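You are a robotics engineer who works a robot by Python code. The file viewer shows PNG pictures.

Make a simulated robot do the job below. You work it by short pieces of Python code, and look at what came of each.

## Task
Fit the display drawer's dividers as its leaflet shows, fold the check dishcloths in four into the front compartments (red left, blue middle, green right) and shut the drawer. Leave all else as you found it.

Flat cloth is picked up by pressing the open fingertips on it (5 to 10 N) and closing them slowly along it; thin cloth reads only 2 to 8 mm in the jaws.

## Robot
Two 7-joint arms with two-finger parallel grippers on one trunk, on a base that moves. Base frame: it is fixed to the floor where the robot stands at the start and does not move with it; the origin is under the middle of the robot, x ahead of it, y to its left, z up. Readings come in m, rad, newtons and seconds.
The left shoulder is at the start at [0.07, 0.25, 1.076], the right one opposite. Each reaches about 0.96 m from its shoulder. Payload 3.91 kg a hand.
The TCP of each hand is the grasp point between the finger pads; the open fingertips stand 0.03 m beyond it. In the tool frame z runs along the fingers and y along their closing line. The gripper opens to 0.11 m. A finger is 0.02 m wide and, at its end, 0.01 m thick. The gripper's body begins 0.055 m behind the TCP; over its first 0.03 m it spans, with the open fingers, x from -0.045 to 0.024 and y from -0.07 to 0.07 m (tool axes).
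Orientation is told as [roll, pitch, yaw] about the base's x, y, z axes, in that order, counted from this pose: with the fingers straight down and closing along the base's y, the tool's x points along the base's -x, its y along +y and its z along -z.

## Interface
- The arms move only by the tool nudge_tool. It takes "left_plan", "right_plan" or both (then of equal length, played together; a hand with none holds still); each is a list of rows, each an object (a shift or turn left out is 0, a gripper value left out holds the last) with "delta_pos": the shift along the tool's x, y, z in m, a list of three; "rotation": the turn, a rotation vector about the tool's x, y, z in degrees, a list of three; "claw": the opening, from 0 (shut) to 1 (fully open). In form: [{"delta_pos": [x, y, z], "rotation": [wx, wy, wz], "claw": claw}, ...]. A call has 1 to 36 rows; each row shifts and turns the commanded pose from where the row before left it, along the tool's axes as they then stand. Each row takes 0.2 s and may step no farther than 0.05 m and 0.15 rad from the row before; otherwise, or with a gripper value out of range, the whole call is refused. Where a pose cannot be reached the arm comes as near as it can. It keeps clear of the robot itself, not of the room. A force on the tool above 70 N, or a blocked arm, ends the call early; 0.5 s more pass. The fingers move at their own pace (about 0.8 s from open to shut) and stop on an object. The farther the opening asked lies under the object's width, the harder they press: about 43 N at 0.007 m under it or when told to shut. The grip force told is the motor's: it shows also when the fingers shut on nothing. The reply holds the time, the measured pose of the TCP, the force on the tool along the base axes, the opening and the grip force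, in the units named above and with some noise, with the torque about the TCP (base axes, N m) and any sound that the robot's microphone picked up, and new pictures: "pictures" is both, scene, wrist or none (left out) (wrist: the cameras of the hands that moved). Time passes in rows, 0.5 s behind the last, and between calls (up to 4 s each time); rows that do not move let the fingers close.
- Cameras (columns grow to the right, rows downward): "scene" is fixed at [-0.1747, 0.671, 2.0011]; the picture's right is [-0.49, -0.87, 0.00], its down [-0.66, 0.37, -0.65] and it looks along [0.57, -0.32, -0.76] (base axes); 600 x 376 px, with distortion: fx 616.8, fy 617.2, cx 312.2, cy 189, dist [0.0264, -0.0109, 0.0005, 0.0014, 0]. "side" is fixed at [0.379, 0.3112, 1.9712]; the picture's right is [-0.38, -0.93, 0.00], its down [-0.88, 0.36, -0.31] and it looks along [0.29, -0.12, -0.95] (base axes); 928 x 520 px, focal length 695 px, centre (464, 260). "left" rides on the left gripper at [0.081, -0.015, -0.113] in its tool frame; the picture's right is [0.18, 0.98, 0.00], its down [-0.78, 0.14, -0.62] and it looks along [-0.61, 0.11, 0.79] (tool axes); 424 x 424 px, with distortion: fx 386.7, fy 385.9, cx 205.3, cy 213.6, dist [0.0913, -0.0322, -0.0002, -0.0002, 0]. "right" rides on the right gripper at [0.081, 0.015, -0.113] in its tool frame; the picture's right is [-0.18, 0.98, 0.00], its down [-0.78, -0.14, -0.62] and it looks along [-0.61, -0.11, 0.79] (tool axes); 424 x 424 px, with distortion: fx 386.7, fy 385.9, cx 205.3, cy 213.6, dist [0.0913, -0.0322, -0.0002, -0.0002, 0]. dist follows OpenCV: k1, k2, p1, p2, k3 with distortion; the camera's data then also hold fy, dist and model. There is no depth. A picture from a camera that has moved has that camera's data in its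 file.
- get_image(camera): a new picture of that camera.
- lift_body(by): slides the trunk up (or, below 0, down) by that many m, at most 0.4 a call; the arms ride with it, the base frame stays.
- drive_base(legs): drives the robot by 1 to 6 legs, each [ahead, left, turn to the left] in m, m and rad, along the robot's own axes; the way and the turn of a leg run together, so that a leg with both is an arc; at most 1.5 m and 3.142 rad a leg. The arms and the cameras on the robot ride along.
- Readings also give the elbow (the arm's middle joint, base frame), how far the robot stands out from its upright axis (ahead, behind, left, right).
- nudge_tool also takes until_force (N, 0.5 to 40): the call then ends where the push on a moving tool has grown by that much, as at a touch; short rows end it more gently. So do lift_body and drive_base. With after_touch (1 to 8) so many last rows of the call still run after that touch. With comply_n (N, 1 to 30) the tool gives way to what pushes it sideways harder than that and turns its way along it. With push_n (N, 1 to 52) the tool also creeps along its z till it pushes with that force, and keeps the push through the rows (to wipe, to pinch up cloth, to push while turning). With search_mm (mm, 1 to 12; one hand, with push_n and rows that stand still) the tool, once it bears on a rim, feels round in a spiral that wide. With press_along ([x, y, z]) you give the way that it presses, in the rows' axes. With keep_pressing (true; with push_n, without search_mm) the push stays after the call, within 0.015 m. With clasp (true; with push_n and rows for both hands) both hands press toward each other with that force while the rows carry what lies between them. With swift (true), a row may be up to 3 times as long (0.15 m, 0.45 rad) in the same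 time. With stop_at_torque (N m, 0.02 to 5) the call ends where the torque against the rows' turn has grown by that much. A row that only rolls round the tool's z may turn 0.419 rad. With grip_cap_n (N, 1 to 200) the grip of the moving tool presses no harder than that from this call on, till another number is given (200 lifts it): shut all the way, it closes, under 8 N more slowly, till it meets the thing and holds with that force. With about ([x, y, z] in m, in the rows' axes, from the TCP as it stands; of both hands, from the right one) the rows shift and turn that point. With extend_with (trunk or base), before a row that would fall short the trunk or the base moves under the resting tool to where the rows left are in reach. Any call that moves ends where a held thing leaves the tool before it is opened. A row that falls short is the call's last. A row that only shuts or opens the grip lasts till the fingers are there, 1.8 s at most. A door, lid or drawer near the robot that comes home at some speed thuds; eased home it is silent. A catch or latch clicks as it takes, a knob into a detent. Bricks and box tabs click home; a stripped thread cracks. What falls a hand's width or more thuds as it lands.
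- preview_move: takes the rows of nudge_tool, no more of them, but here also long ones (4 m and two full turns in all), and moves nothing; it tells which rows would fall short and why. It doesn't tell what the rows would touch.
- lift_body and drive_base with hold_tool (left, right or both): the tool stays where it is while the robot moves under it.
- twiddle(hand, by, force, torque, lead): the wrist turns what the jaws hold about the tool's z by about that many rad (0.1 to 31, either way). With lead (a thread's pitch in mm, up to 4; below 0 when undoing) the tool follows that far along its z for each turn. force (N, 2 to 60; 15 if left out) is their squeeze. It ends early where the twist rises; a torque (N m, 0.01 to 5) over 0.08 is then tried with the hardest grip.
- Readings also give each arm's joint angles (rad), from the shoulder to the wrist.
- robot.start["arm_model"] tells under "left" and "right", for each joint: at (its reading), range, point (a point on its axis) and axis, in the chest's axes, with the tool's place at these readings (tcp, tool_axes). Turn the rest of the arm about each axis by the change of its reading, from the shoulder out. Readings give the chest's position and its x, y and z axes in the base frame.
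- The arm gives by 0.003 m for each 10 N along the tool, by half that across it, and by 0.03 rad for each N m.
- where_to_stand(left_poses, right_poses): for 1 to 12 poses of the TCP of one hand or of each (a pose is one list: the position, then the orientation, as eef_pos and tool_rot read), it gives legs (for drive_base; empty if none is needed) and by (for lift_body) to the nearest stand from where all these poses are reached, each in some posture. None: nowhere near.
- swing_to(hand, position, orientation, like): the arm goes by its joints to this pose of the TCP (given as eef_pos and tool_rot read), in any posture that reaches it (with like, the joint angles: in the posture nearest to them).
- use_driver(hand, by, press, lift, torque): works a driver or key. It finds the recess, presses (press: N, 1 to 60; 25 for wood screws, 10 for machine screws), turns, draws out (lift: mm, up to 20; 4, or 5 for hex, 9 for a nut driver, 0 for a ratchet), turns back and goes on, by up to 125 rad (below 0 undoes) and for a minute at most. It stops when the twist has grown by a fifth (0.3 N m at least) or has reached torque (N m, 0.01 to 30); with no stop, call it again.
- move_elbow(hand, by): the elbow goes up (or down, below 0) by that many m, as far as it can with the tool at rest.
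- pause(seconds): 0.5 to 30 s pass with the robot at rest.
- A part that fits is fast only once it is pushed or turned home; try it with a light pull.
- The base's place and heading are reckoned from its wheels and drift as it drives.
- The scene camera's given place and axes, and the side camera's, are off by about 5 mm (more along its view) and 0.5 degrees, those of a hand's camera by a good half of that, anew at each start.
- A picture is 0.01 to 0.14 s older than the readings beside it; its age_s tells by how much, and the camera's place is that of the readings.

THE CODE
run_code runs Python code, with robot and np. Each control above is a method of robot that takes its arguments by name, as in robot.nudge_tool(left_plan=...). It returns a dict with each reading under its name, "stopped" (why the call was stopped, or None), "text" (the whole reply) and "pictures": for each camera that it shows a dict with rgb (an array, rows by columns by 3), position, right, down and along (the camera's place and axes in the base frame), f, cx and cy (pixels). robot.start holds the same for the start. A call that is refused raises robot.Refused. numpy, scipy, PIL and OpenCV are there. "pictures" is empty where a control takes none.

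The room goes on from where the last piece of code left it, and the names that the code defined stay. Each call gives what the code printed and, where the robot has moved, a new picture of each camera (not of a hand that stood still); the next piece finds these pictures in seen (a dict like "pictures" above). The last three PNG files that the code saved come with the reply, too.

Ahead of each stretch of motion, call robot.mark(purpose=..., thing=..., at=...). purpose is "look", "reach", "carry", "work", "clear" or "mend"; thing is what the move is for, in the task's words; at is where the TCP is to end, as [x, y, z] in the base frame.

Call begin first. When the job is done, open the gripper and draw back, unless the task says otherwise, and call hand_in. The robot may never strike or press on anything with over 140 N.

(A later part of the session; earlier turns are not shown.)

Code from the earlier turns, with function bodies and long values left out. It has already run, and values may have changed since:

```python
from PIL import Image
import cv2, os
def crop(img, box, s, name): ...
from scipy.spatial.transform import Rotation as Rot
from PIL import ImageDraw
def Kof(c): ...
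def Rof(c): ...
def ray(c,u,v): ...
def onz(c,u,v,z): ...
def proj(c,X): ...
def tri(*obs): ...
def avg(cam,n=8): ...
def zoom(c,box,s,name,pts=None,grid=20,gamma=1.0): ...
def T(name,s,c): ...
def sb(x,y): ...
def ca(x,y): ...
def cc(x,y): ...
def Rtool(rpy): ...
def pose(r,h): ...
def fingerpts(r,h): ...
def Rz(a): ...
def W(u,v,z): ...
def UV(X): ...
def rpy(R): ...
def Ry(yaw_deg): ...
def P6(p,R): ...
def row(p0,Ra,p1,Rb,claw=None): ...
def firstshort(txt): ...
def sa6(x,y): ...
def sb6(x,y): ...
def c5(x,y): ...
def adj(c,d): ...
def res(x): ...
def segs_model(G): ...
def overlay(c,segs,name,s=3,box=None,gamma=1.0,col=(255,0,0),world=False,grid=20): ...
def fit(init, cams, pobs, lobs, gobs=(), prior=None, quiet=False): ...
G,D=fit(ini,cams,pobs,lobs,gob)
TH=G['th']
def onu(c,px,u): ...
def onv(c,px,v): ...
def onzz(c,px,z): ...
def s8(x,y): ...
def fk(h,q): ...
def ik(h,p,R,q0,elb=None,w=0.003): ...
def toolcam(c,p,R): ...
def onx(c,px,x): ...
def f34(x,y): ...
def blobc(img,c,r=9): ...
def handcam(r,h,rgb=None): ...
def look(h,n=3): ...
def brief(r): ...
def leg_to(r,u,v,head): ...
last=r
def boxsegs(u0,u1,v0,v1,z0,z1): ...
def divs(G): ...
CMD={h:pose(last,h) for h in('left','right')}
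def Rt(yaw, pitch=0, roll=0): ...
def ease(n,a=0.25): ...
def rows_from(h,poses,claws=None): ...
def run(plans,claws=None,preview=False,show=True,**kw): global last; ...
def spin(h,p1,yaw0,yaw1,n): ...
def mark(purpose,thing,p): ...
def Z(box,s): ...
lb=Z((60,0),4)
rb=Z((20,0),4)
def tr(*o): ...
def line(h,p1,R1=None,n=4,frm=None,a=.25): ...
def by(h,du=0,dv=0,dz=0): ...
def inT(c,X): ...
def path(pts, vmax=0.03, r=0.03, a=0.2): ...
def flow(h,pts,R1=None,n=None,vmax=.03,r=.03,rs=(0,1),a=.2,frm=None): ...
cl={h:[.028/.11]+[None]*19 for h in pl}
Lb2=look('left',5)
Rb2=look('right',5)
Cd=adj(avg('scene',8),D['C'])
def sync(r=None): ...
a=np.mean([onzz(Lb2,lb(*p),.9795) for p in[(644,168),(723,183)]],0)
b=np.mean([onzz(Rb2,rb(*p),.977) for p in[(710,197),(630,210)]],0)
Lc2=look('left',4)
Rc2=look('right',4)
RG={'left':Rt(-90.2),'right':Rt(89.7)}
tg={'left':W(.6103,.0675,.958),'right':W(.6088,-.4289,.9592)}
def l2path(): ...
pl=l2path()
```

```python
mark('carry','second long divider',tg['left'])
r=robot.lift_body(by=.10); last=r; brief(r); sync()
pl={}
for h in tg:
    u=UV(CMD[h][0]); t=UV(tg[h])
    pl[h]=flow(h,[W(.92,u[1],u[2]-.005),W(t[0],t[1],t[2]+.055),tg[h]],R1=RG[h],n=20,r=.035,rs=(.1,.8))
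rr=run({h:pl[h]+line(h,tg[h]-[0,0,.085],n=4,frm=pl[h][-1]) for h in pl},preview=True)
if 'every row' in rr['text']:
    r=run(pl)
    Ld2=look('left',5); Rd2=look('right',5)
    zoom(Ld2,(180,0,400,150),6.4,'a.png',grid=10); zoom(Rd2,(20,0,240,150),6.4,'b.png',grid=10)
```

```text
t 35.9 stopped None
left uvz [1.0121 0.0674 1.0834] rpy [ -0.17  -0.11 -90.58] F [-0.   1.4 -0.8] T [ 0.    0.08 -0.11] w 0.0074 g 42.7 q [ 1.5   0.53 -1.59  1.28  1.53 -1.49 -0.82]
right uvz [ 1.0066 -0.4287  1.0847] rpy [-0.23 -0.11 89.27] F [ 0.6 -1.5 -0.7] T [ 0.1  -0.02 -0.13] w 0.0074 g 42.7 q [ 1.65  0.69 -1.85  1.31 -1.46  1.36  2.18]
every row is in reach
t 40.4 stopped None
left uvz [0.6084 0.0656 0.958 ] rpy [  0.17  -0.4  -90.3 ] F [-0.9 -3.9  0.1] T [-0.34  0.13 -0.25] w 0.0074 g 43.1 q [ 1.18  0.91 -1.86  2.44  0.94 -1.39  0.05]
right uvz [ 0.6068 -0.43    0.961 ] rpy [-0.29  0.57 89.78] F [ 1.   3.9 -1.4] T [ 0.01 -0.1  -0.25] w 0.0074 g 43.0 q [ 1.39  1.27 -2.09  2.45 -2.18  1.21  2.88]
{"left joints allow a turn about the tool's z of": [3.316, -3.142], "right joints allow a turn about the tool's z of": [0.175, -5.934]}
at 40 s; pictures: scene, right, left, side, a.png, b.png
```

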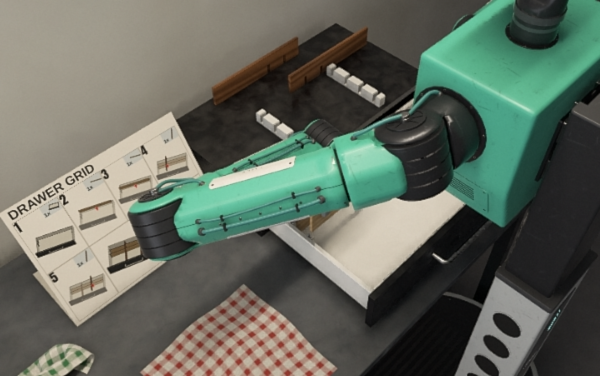

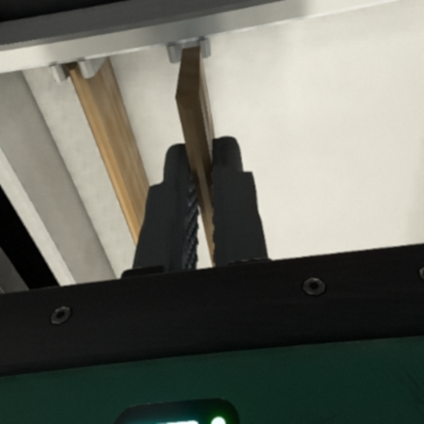

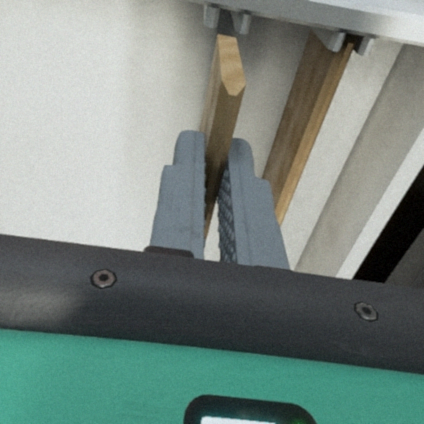

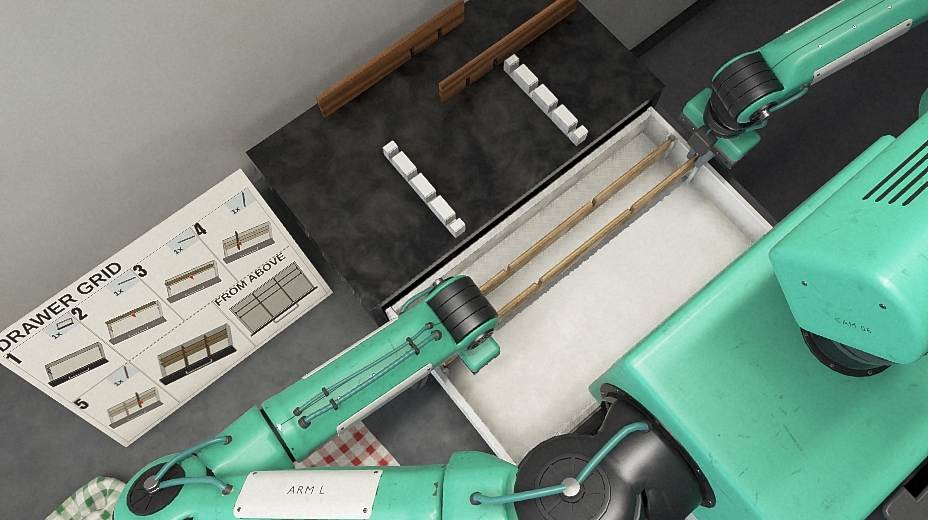

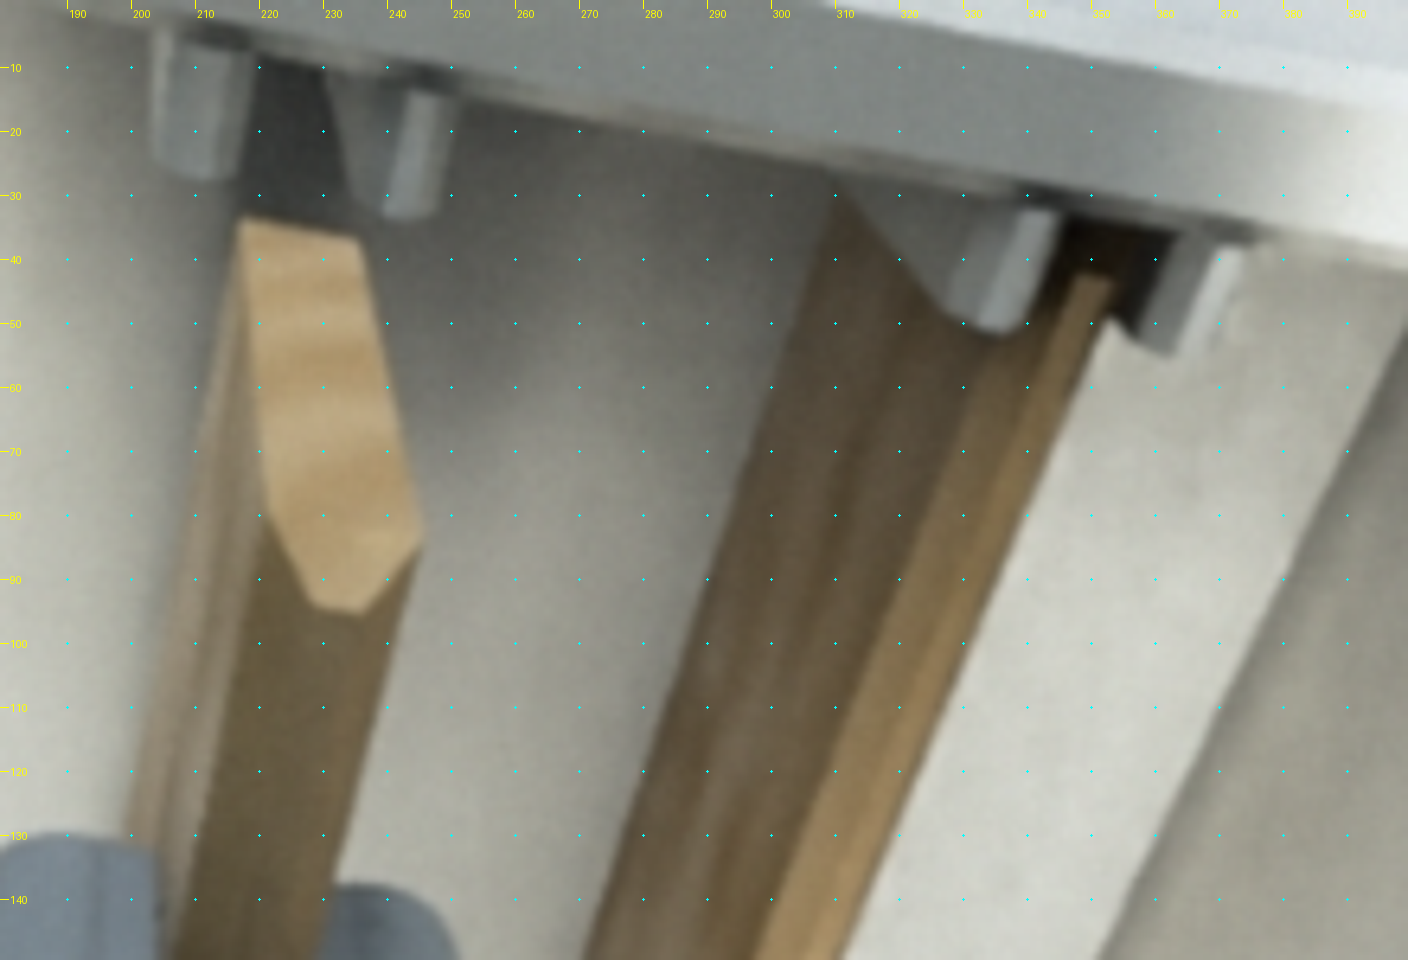

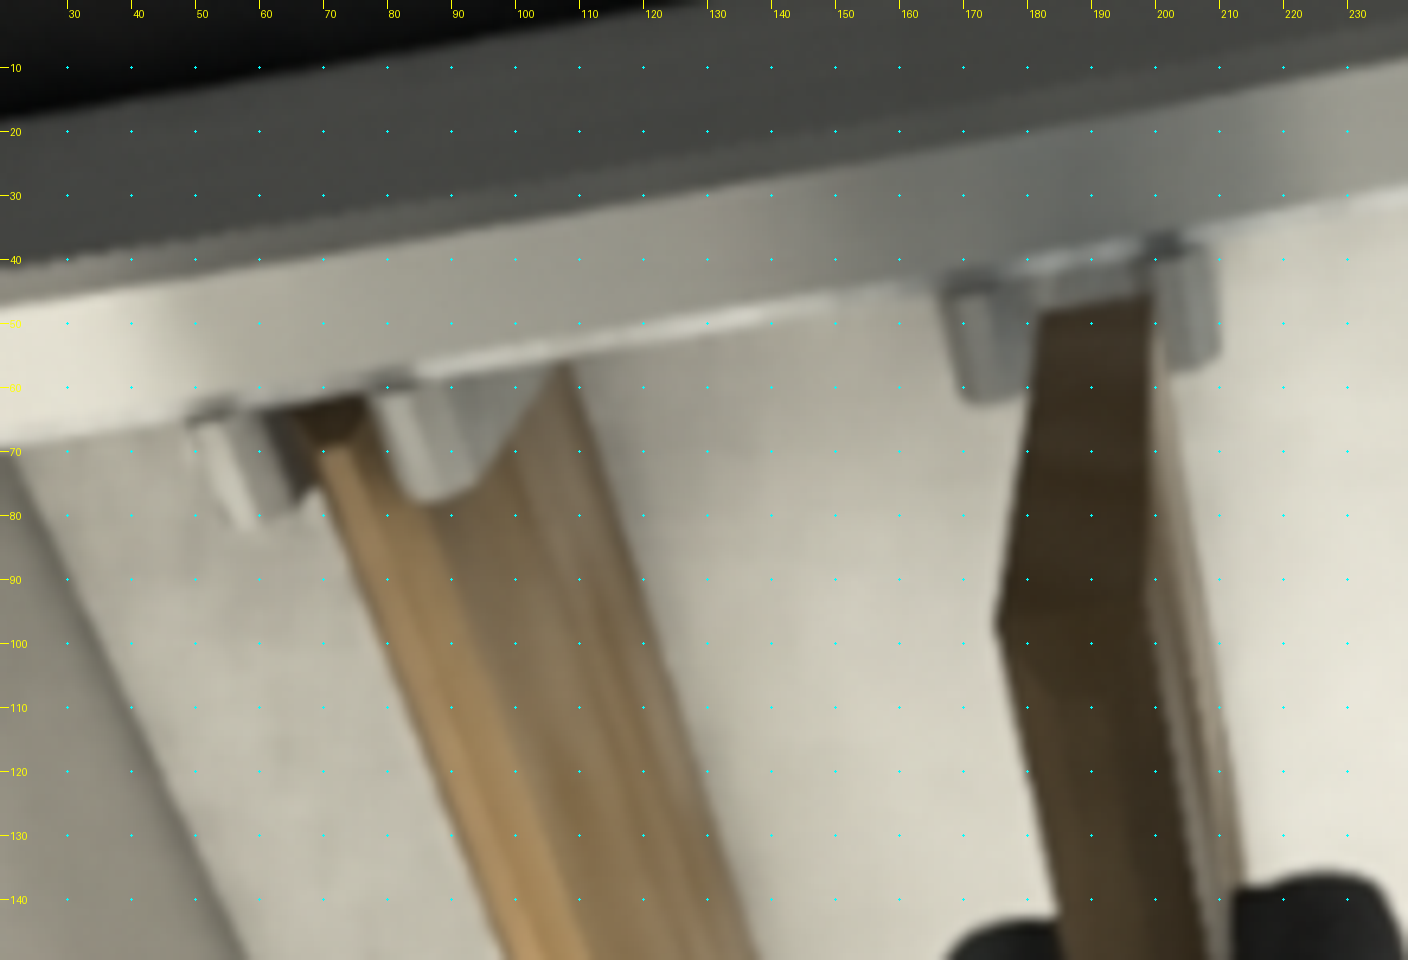

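```python
print(last['chest position'])
ld=Z((180,0),6.4); rd=Z((20,0),6.4)
print('L ribs',[onzz(Ld2,ld(*p),.870) for p in[(152,110),(452,155)]],'wall',[onzz(Ld2,ld(*p),.873) for p in[(290,58),(700,143)]])
print('R ribs',[onzz(Rd2,rd(*p),.870) for p in[(950,340),(1219,300)]],'wall',[onzz(Rd2,rd(*p),.873) for p in[(700,330),(1080,262)]])
print('L end',[onzz(Ld2,ld(*p),Ld2['p'][2]-.067) for p in[(240,217),(360,237)]])
print('R end',[onzz(Rd2,rd(*p),Rd2['p'][2]-.070) for p in[(1040,313),(1155,292)]])
print('rear div: ridge, bottom', onzz(Ld2,ld(985,600),.871),onzz(Ld2,ld(700,600),.807),onzz(Rd2,rd(425,650),.871),onzz(Rd2,rd(667,650),.807))
print('back wall floor', onzz(Ld2,ld(1265,600),.807),onzz(Rd2,rd(100,650),.807))
```

```text
[0.3254, -0.0332, 1.3302]
L ribs [array([0.5989, 0.1034, 0.87  ]), array([0.6209, 0.1042, 0.87  ])] wall [array([0.6078, 0.1088, 0.873 ]), array([0.6377, 0.1085, 0.873 ])]
R ribs [array([ 0.6201, -0.4596,  0.87  ]), array([ 0.599 , -0.4589,  0.87  ])] wall [array([ 0.6384, -0.4641,  0.873 ]), array([ 0.6087, -0.4641,  0.873 ])]
L end [array([0.605 , 0.1026, 0.8911]), array([0.6131, 0.1028, 0.8911])]
R end [array([ 0.6105, -0.4654,  0.8908]), array([ 0.6024, -0.4654,  0.8908])]
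rear div: ridge, bottom [0.6712 0.0798 0.871 ] [0.6668 0.054  0.807 ] [ 0.6691 -0.443   0.871 ] [ 0.6676 -0.4177  0.807 ]
back wall floor [0.7256 0.0634 0.807 ] [ 0.7286 -0.4273  0.807 ]
at 40 s; pictures: none, as the robot has not moved
```

```python
sync(); pl={}
for h,du in(('left',.0012),('right',.0027)):
    a=line(h,by(h,du,.0037,-.008),RG[h],n=3); b=line(h,by(h,du,.0037,-.098),n=16,frm=a[-1],a=.01); pl[h]=a+b
mark('work','second long divider',pl['left'][-1][0]+[0,0,.013])
r=run(pl,until_force=18)
```

```text
t 44.9 stopped stopped in row 18 (left hand): the force on the tool changed by as much as was asked; the commanded pose now lies on the row's line, as far along as the tool got
left uvz [0.6099 0.0701 0.8788] rpy [ -0.29   0.17 -90.41] F [-0.9 -2.8 -1. ] T [ 0.41  0.09 -0.08] w 0.0074 g 43.2 q [ 1.06  0.88 -1.94  2.28  0.8  -1.27  0.02]
right uvz [ 0.6098 -0.4258  0.8776] rpy [ 0.   -0.57 89.96] F [ 2.8  2.7 -1.5] T [-0.28 -0.14 -0.36] w 0.0074 g 42.7 q [ 1.12  1.18 -2.    2.28 -2.33  1.09  2.9 ]
{"left joints allow a turn about the tool's z of": [3.316, -4.538], "right joints allow a turn about the tool's z of": [0.175, -6.109], 'stopped in row 18 (left hand)': "the force on the tool changed by as much as was asked; the commanded pose now lies on the row's line, as far along as the tool got"}
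at 45 s; pictures: scene, right, left, side
```

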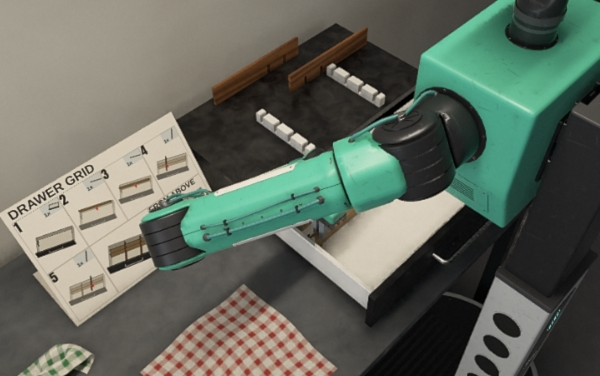

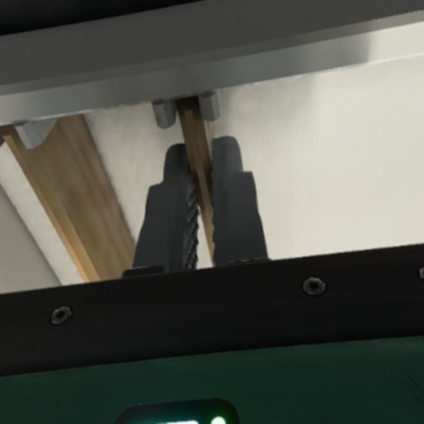

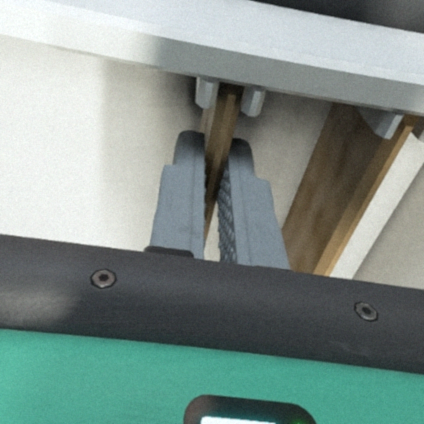

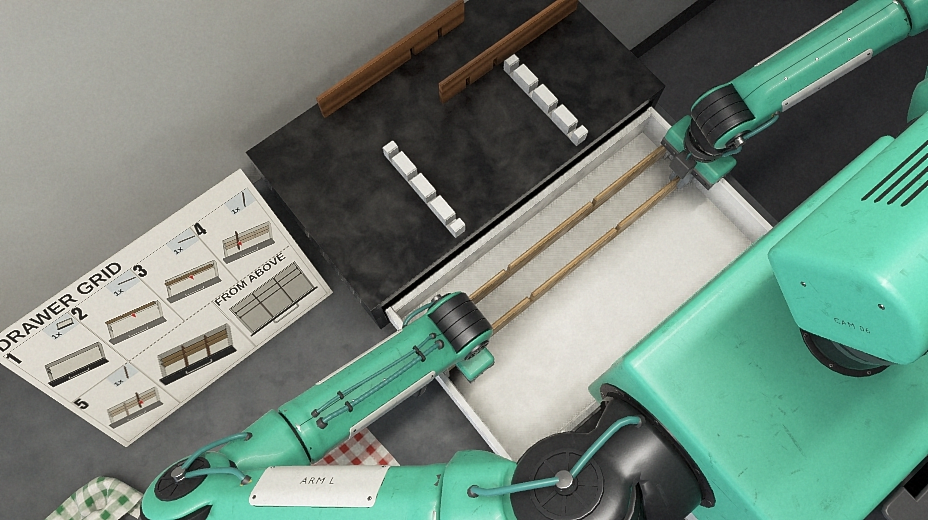

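```python
Le2=look('left',5); Re2=look('right',5); Se=adj(avg('side',8),D['S'])
zoom(Le2,(180,60,424,160),5.6,'a.png',grid=10,gamma=.7); zoom(Re2,(0,70,244,170),5.6,'b.png',grid=10,gamma=.7)
def ortho(c,z,u0,u1,v0,v1,res,name=None,grid=.02,gamma=1):
    us=np.arange(u1,u0,-res); vs=np.arange(v1,v0,-res); V,U=np.meshgrid(vs,us)
    X=np.stack([U,V,np.full_like(U,z)],-1).reshape(-1,3)@Rz(TH).T
    Y=(X-c['position'])@Rof(c).T; x=Y[:,0]/Y[:,2]; y=Y[:,1]/Y[:,2]; r2=x*x+y*y; k=c.get('dist',np.zeros(5))
    f=1+k[0]*r2+k[1]*r2*r2; px=c['f']*(x*f+2*k[2]*x*y+k[3]*(r2+2*x*x))+c['cx']; py=c.get('fy',c['f'])*(y*f+k[2]*(r2+2*y*y)+2*k[3]*x*y)+c['cy']
    bad=(Y[:,2]<.01)|(r2>1.2); px[bad]=-10
    img=cv2.remap(c['rgb'],px.reshape(U.shape).astype(np.float32),py.reshape(U.shape).astype(np.float32),cv2.INTER_CUBIC)
    if name:
        im=Image.fromarray((255*(img/255.)**gamma).astype(np.uint8)); d=ImageDraw.Draw(im)
        for v in np.arange(np.ceil(v0/grid)*grid,v1,grid):
            X=(v1-v)/res; d.text((X+2,2),f'{v:.3f}',fill=(255,255,0)); d.line([(X,0),(X,10)],fill=(255,255,0))
            for u in np.arange(np.ceil(u0/grid)*grid,u1,grid):
                Y=(u1-u)/res; d.ellipse([X-1,Y-1,X+1,Y+1],fill=(0,200,255))
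        for u in np.arange(np.ceil(u0/grid)*grid,u1,grid):
            Y=(u1-u)/res; d.text((12,Y-5),f'{u:.3f}',fill=(255,255,0)); d.line([(0,Y),(10,Y)],fill=(255,255,0))
        im.save(name)
    return img
_=ortho(Se,.868,.58,.76,-.32,-.03,.0002,'c.png',grid=.01)
```

```text
at 45 s; pictures: a.png, b.png, c.png
```

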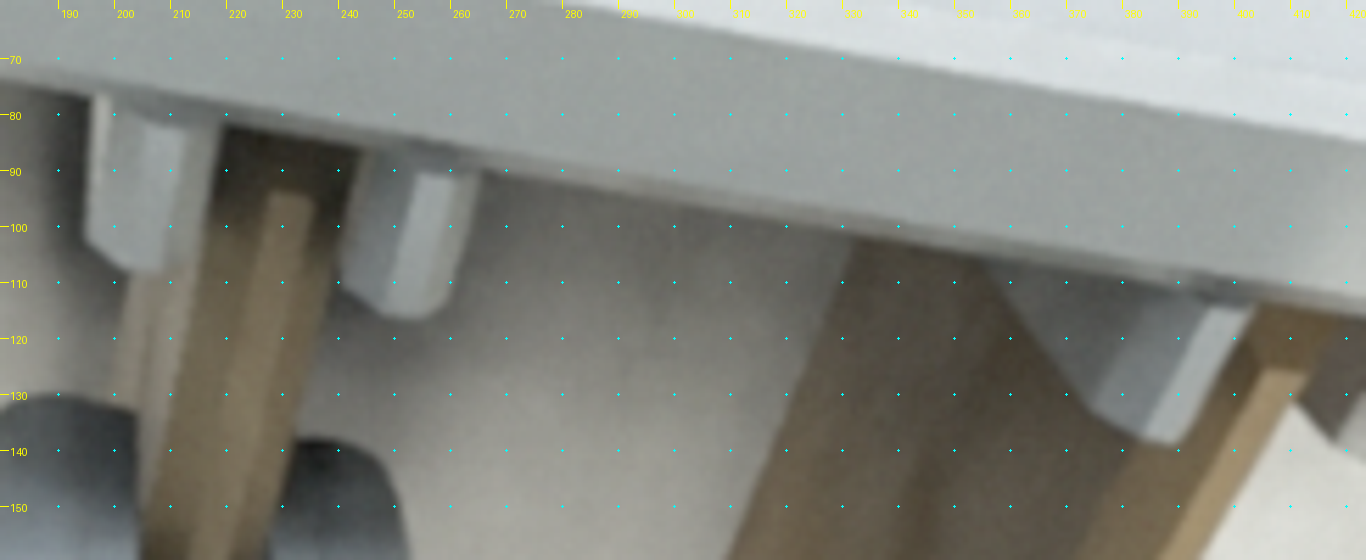

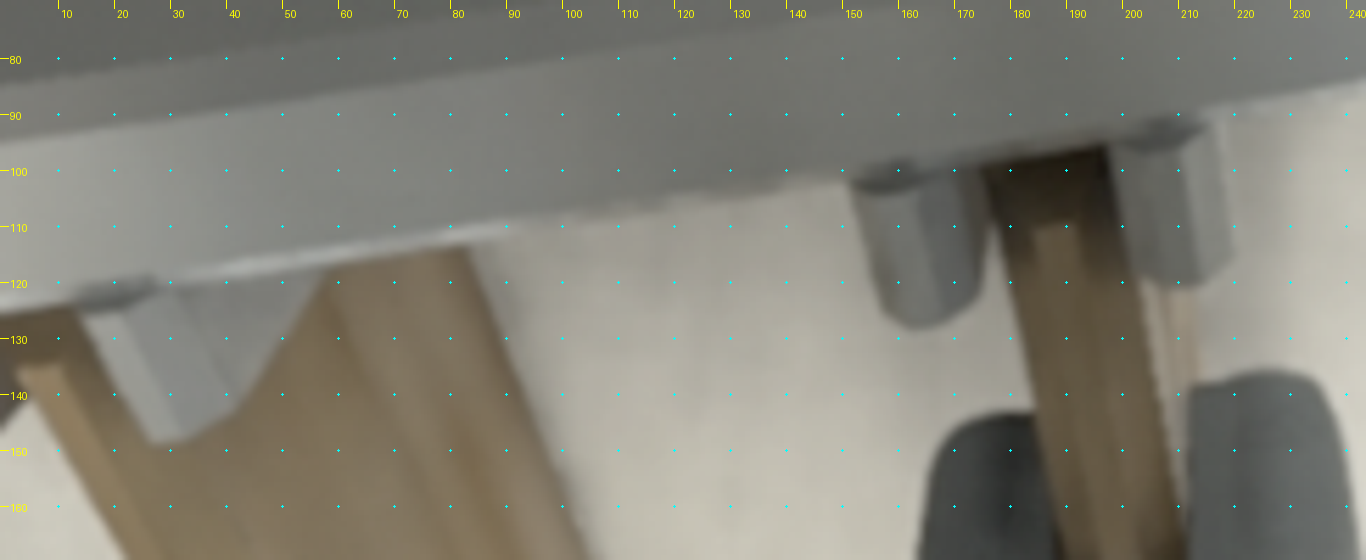

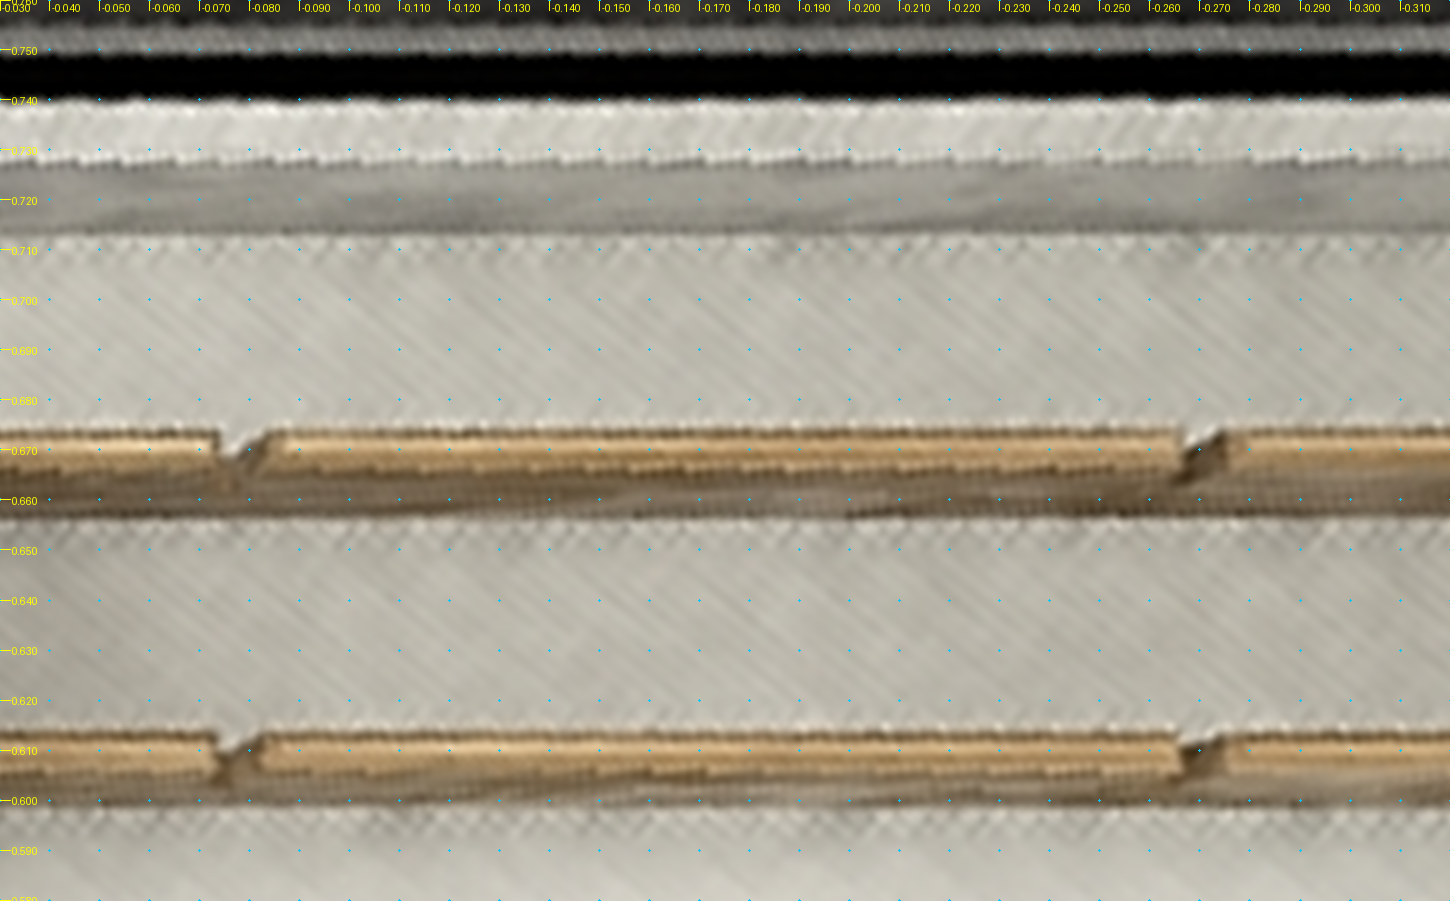

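```python
print('comb R end',onzz(Se,(505,60),.955),onzz(Se,(514,55),.955),onzz(Se,(520,61),.955))
def flowyaw(h,pts,y0,y1,n,r=.06,rs=(0,1),a=.15,tilt=(0,0),frm=None):
    p0,Ra=frm or CMD[h]; q,s,_=path([p0]+list(pts),.03,r,a); E=Rot.from_matrix(Rt(y0).T@Ra).as_rotvec(); out=[]
    es=ease(n,a)
    for i,e in enumerate(es):
        t=np.clip((e-rs[0])/(rs[1]-rs[0]),0,1)
        out.append((np.array([np.interp(e*s[-1],s,q[:,k]) for k in range(3)]),Rt(y0+(y1-y0)*t,tilt[0]*t,tilt[1]*t)@Rot.from_rotvec(E*(1-t)).as_matrix()))
    return out
def chk(pl):
    for h in pl:
        rs=rows_from(h,pl[h]); print(h,len(rs),'max step',round(max(np.linalg.norm(x['delta_pos']) for x in rs),4),round(max(np.linalg.norm(x['rotation']) for x in rs),2),'(8.59)')
sync()
pl={'left':[CMD['left']]*2+flowyaw('left',[by('left',0,0,.09),W(.68,.0,1.03),W(.957,-.257,1.03)],-90,90,31,rs=(.1,1),a=.12),
    'right':[CMD['right']]*2+flowyaw('right',[by('right',0,0,.09),W(.70,-.47,1.05),W(.90,-.58,1.07)],-270,-90,31,rs=(.12,1),a=.12)}
cl={h:[.03/.11]+[None]*32 for h in pl}
chk(pl); rr=run(pl,cl,preview=True)
```

```text
comb R end [ 0.9368 -0.2919  0.955 ] [ 0.9347 -0.3101  0.955 ] [ 0.9194 -0.3104  0.955 ]
left 33 max step 0.0208 7.28 (8.59)
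right 33 max step 0.0159 7.43 (8.59)
every row is in reach
at 45 s; pictures: scene, side
```

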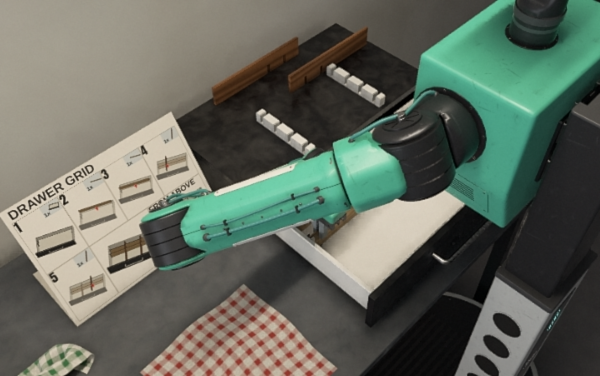

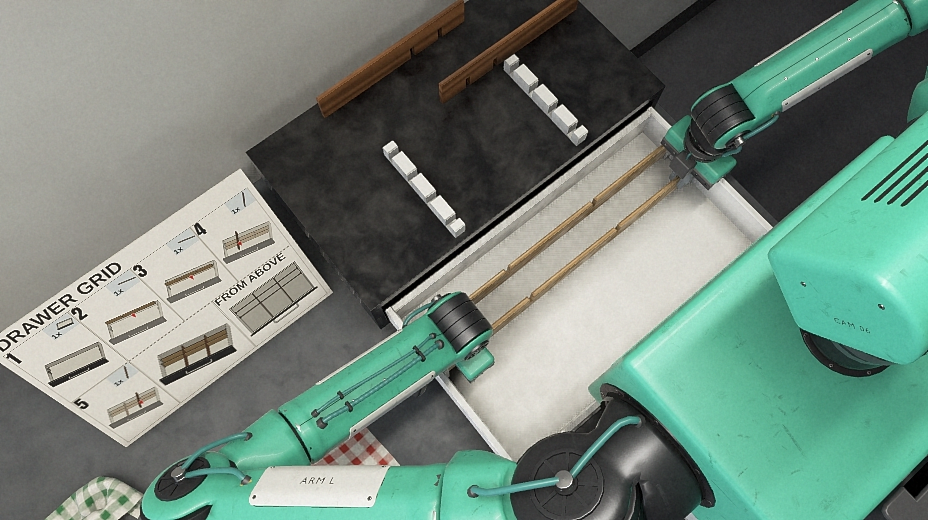

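```python
mark('reach','first short divider',pl['left'][-1][0])
r=run(pl,cl)
Lf=look('left',5); Sf=adj(avg('side',6),D['S'])
zoom(Lf,(60,0,400,280),4,'a.png',gamma=.7)
```

```text
t 52.5 stopped None
left uvz [ 0.9593 -0.2547  1.0302] rpy [-0.11 -0.4  90.19] F [ 0.6 -0.3  0. ] T [0.02 0.08 0.  ] w 0.0302 g 0.0 q [ 1.26 -0.13 -1.31  0.94  1.13 -1.62  2.6 ]
right uvz [ 0.9003 -0.5816  1.0688] rpy [ -0.29  -0.4  -90.12] F [-0.2 -0.2  0.2] T [ 0.03 -0.02  0.  ] w 0.0304 g 0.0 q [ 1.62  1.11 -1.81  1.58 -1.56  1.38 -1.1 ]
{"left joints allow a turn about the tool's z of": [5.585, -0.349], "right joints allow a turn about the tool's z of": [4.014, -1.745]}
at 53 s; pictures: scene, right, left, side, a.png
```

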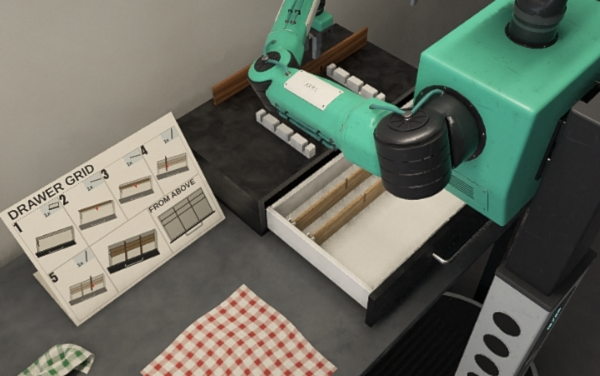

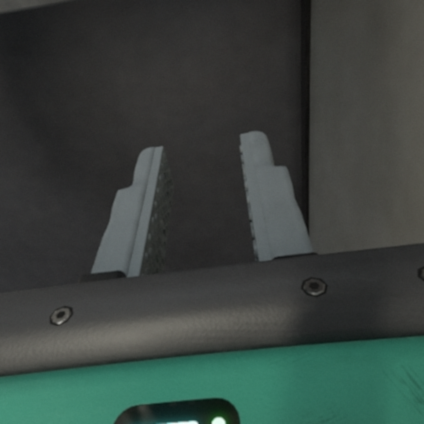

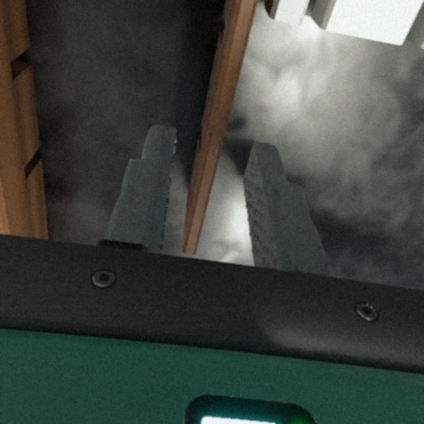

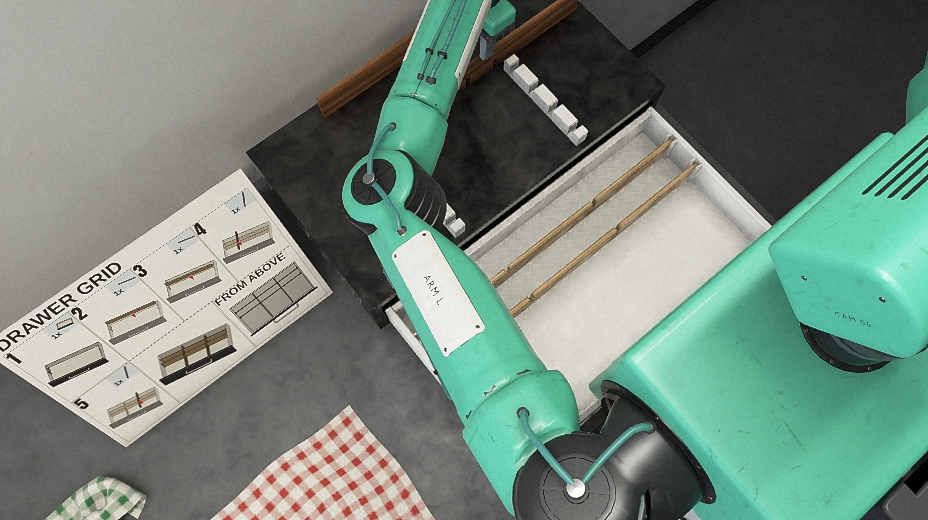

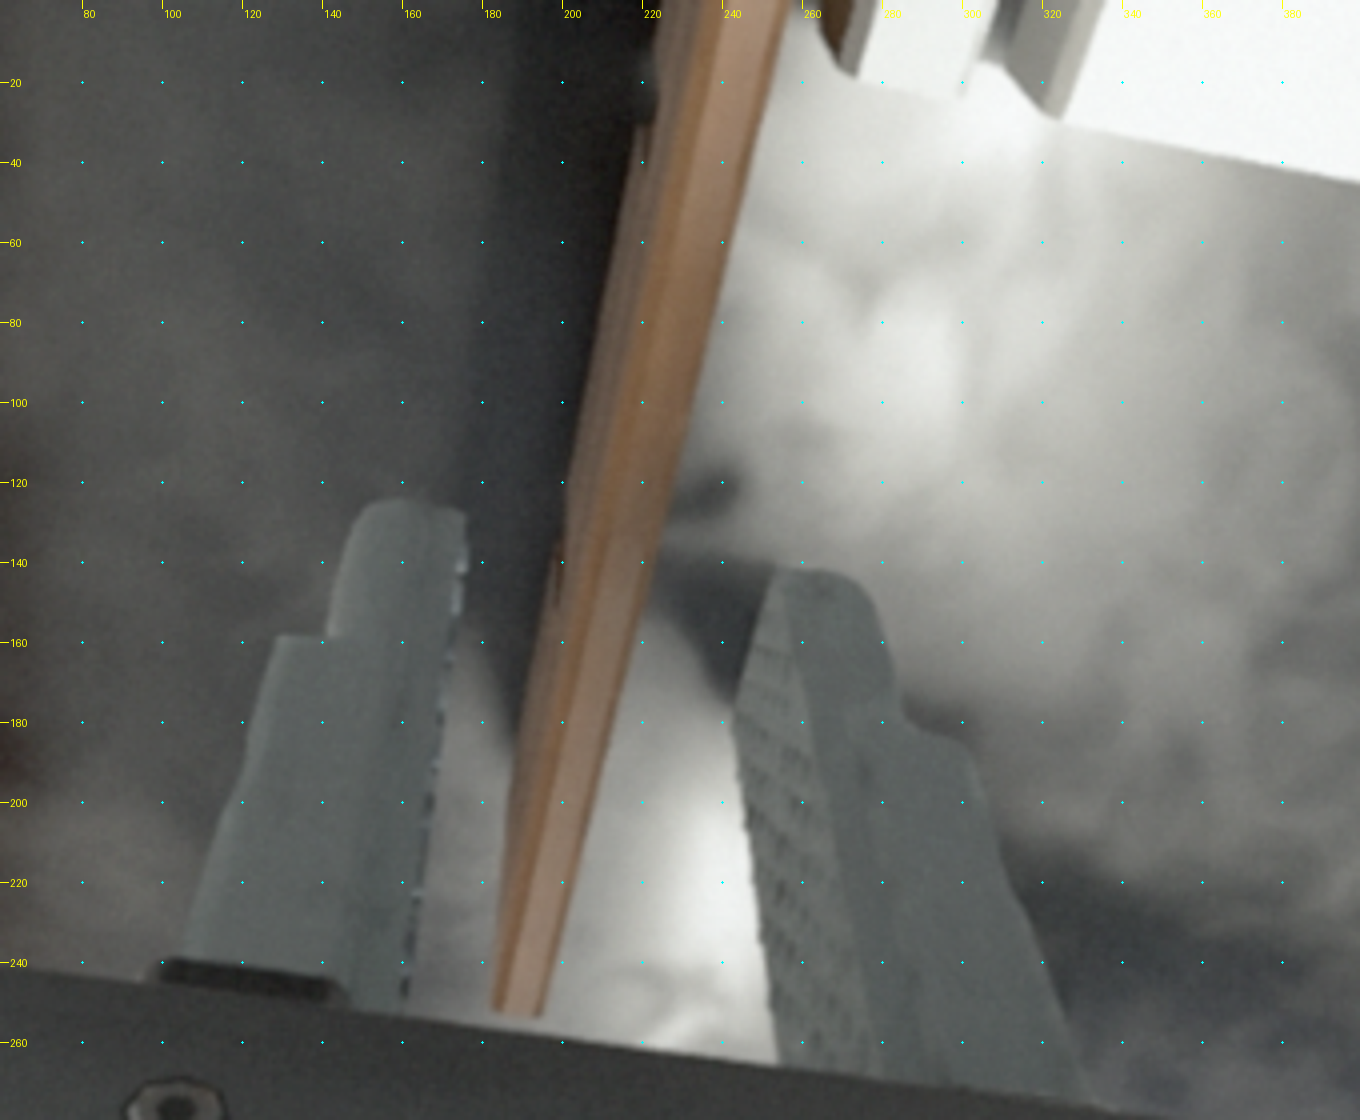

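```python
for z in(.974,.978,.982):
    print(z,[onzz(Lf,lb(*p),z) for p in[(492,1010),(542,1016),(703,2),(791,2)]])
for z in(.916,.92):
    print(z,[onzz(Lf,lb(*p),z) for p in[(517,748),(556,545),(567,490),(637,127),(653,50)]])
zoom(Lf,(170,0,270,200),7,'a.png',gamma=.55,grid=10)
zoom(Lf,(0,0,100,240),6,'b.png',gamma=.55,grid=10)
```

```text
0.974 [array([ 0.9608, -0.1716,  0.974 ]), array([ 0.9533, -0.1718,  0.974 ]), array([ 0.9603, -0.306 ,  0.974 ]), array([ 0.9522, -0.3074,  0.974 ])]
0.978 [array([ 0.9612, -0.1755,  0.978 ]), array([ 0.9538, -0.1756,  0.978 ]), array([ 0.9607, -0.3066,  0.978 ]), array([ 0.9528, -0.308 ,  0.978 ])]
0.982 [array([ 0.9615, -0.1794,  0.982 ]), array([ 0.9544, -0.1795,  0.982 ]), array([ 0.9611, -0.3072,  0.982 ]), array([ 0.9533, -0.3086,  0.982 ])]
0.916 [array([ 0.9604, -0.1796,  0.916 ]), array([ 0.9603, -0.2194,  0.916 ]), array([ 0.9603, -0.2289,  0.916 ]), array([ 0.9601, -0.2811,  0.916 ]), array([ 0.9599, -0.2903,  0.916 ])]
0.92 [array([ 0.9607, -0.1823,  0.92  ]), array([ 0.9606, -0.2214,  0.92  ]), array([ 0.9605, -0.2307,  0.92  ]), array([ 0.9604, -0.2821,  0.92  ]), array([ 0.9602, -0.2911,  0.92  ])]
at 53 s; pictures: a.png, b.png
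```

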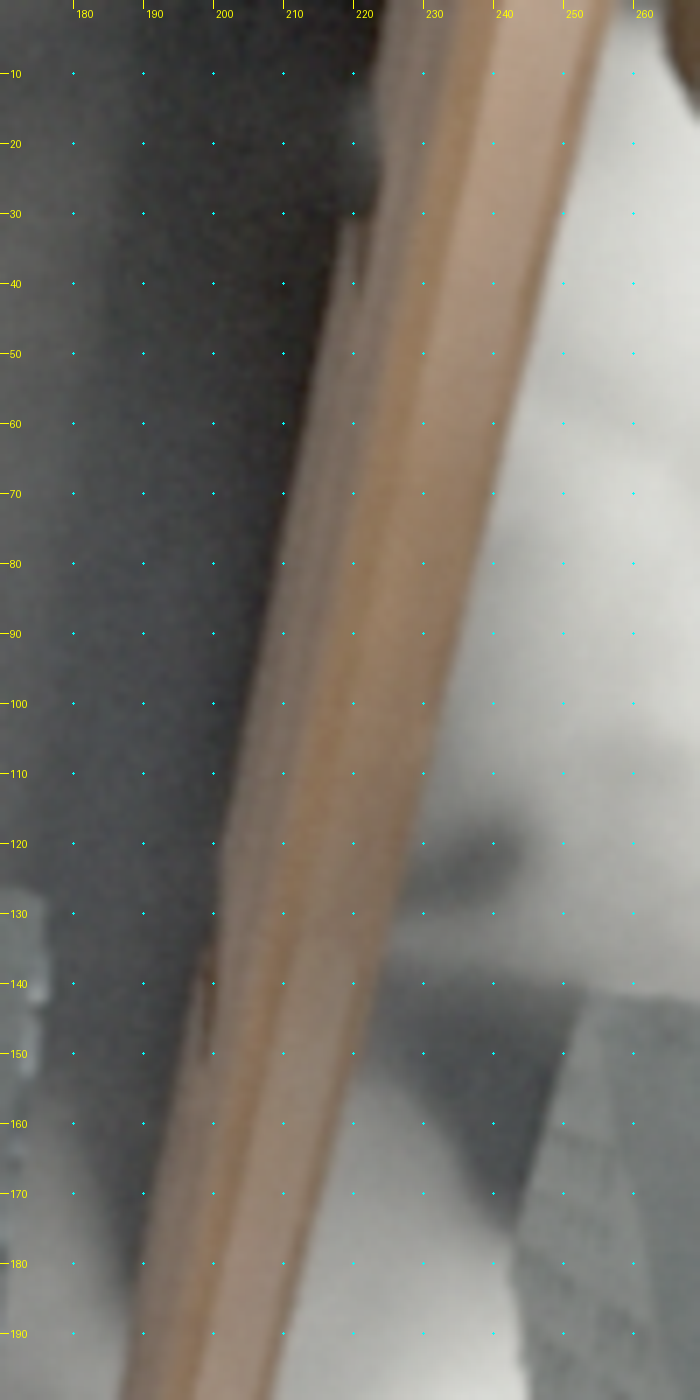

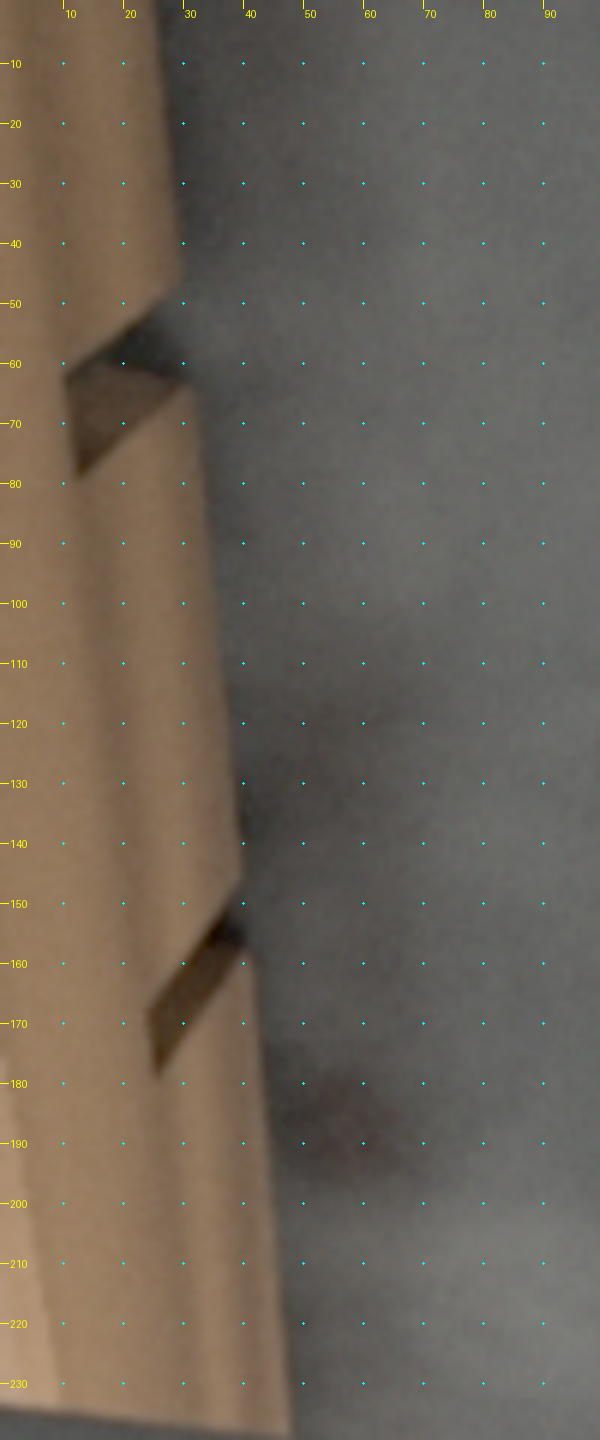

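```python
sync()
t=W(.9567,-.256,.982)
pl={'left':line('left',t,Rt(89.7),n=5)}; pl['left']+=[pl['left'][-1]]*3
mark('reach','first short divider',t)
r=run(pl,{'left':[None]*6+[0,0]})
Lg=look('left',8)
zoom(Lg,(150,0,290,200),7,'a.png',gamma=.55,grid=10)
```

```text
t 54.5 stopped None
left uvz [ 0.9567 -0.2553  0.9817] rpy [-0.4   0.11 89.67] F [-0.1  0.1 -0.1] T [ 0.01  0.05 -0.02] w 0.007 g 42.9 q [ 1.19 -0.14 -1.33  0.91  1.09 -1.55  2.57]
right uvz [ 0.9003 -0.5817  1.0688] rpy [ -0.29  -0.4  -90.12] F [-0.2 -0.   0.3] T [ 0.01 -0.02  0.  ] w 0.0304 g 0.0 q [ 1.62  1.11 -1.81  1.58 -1.56  1.38 -1.1 ]
{"left joints allow a turn about the tool's z of": [5.585, -0.524]}
at 55 s; pictures: scene, left, side, a.png
```

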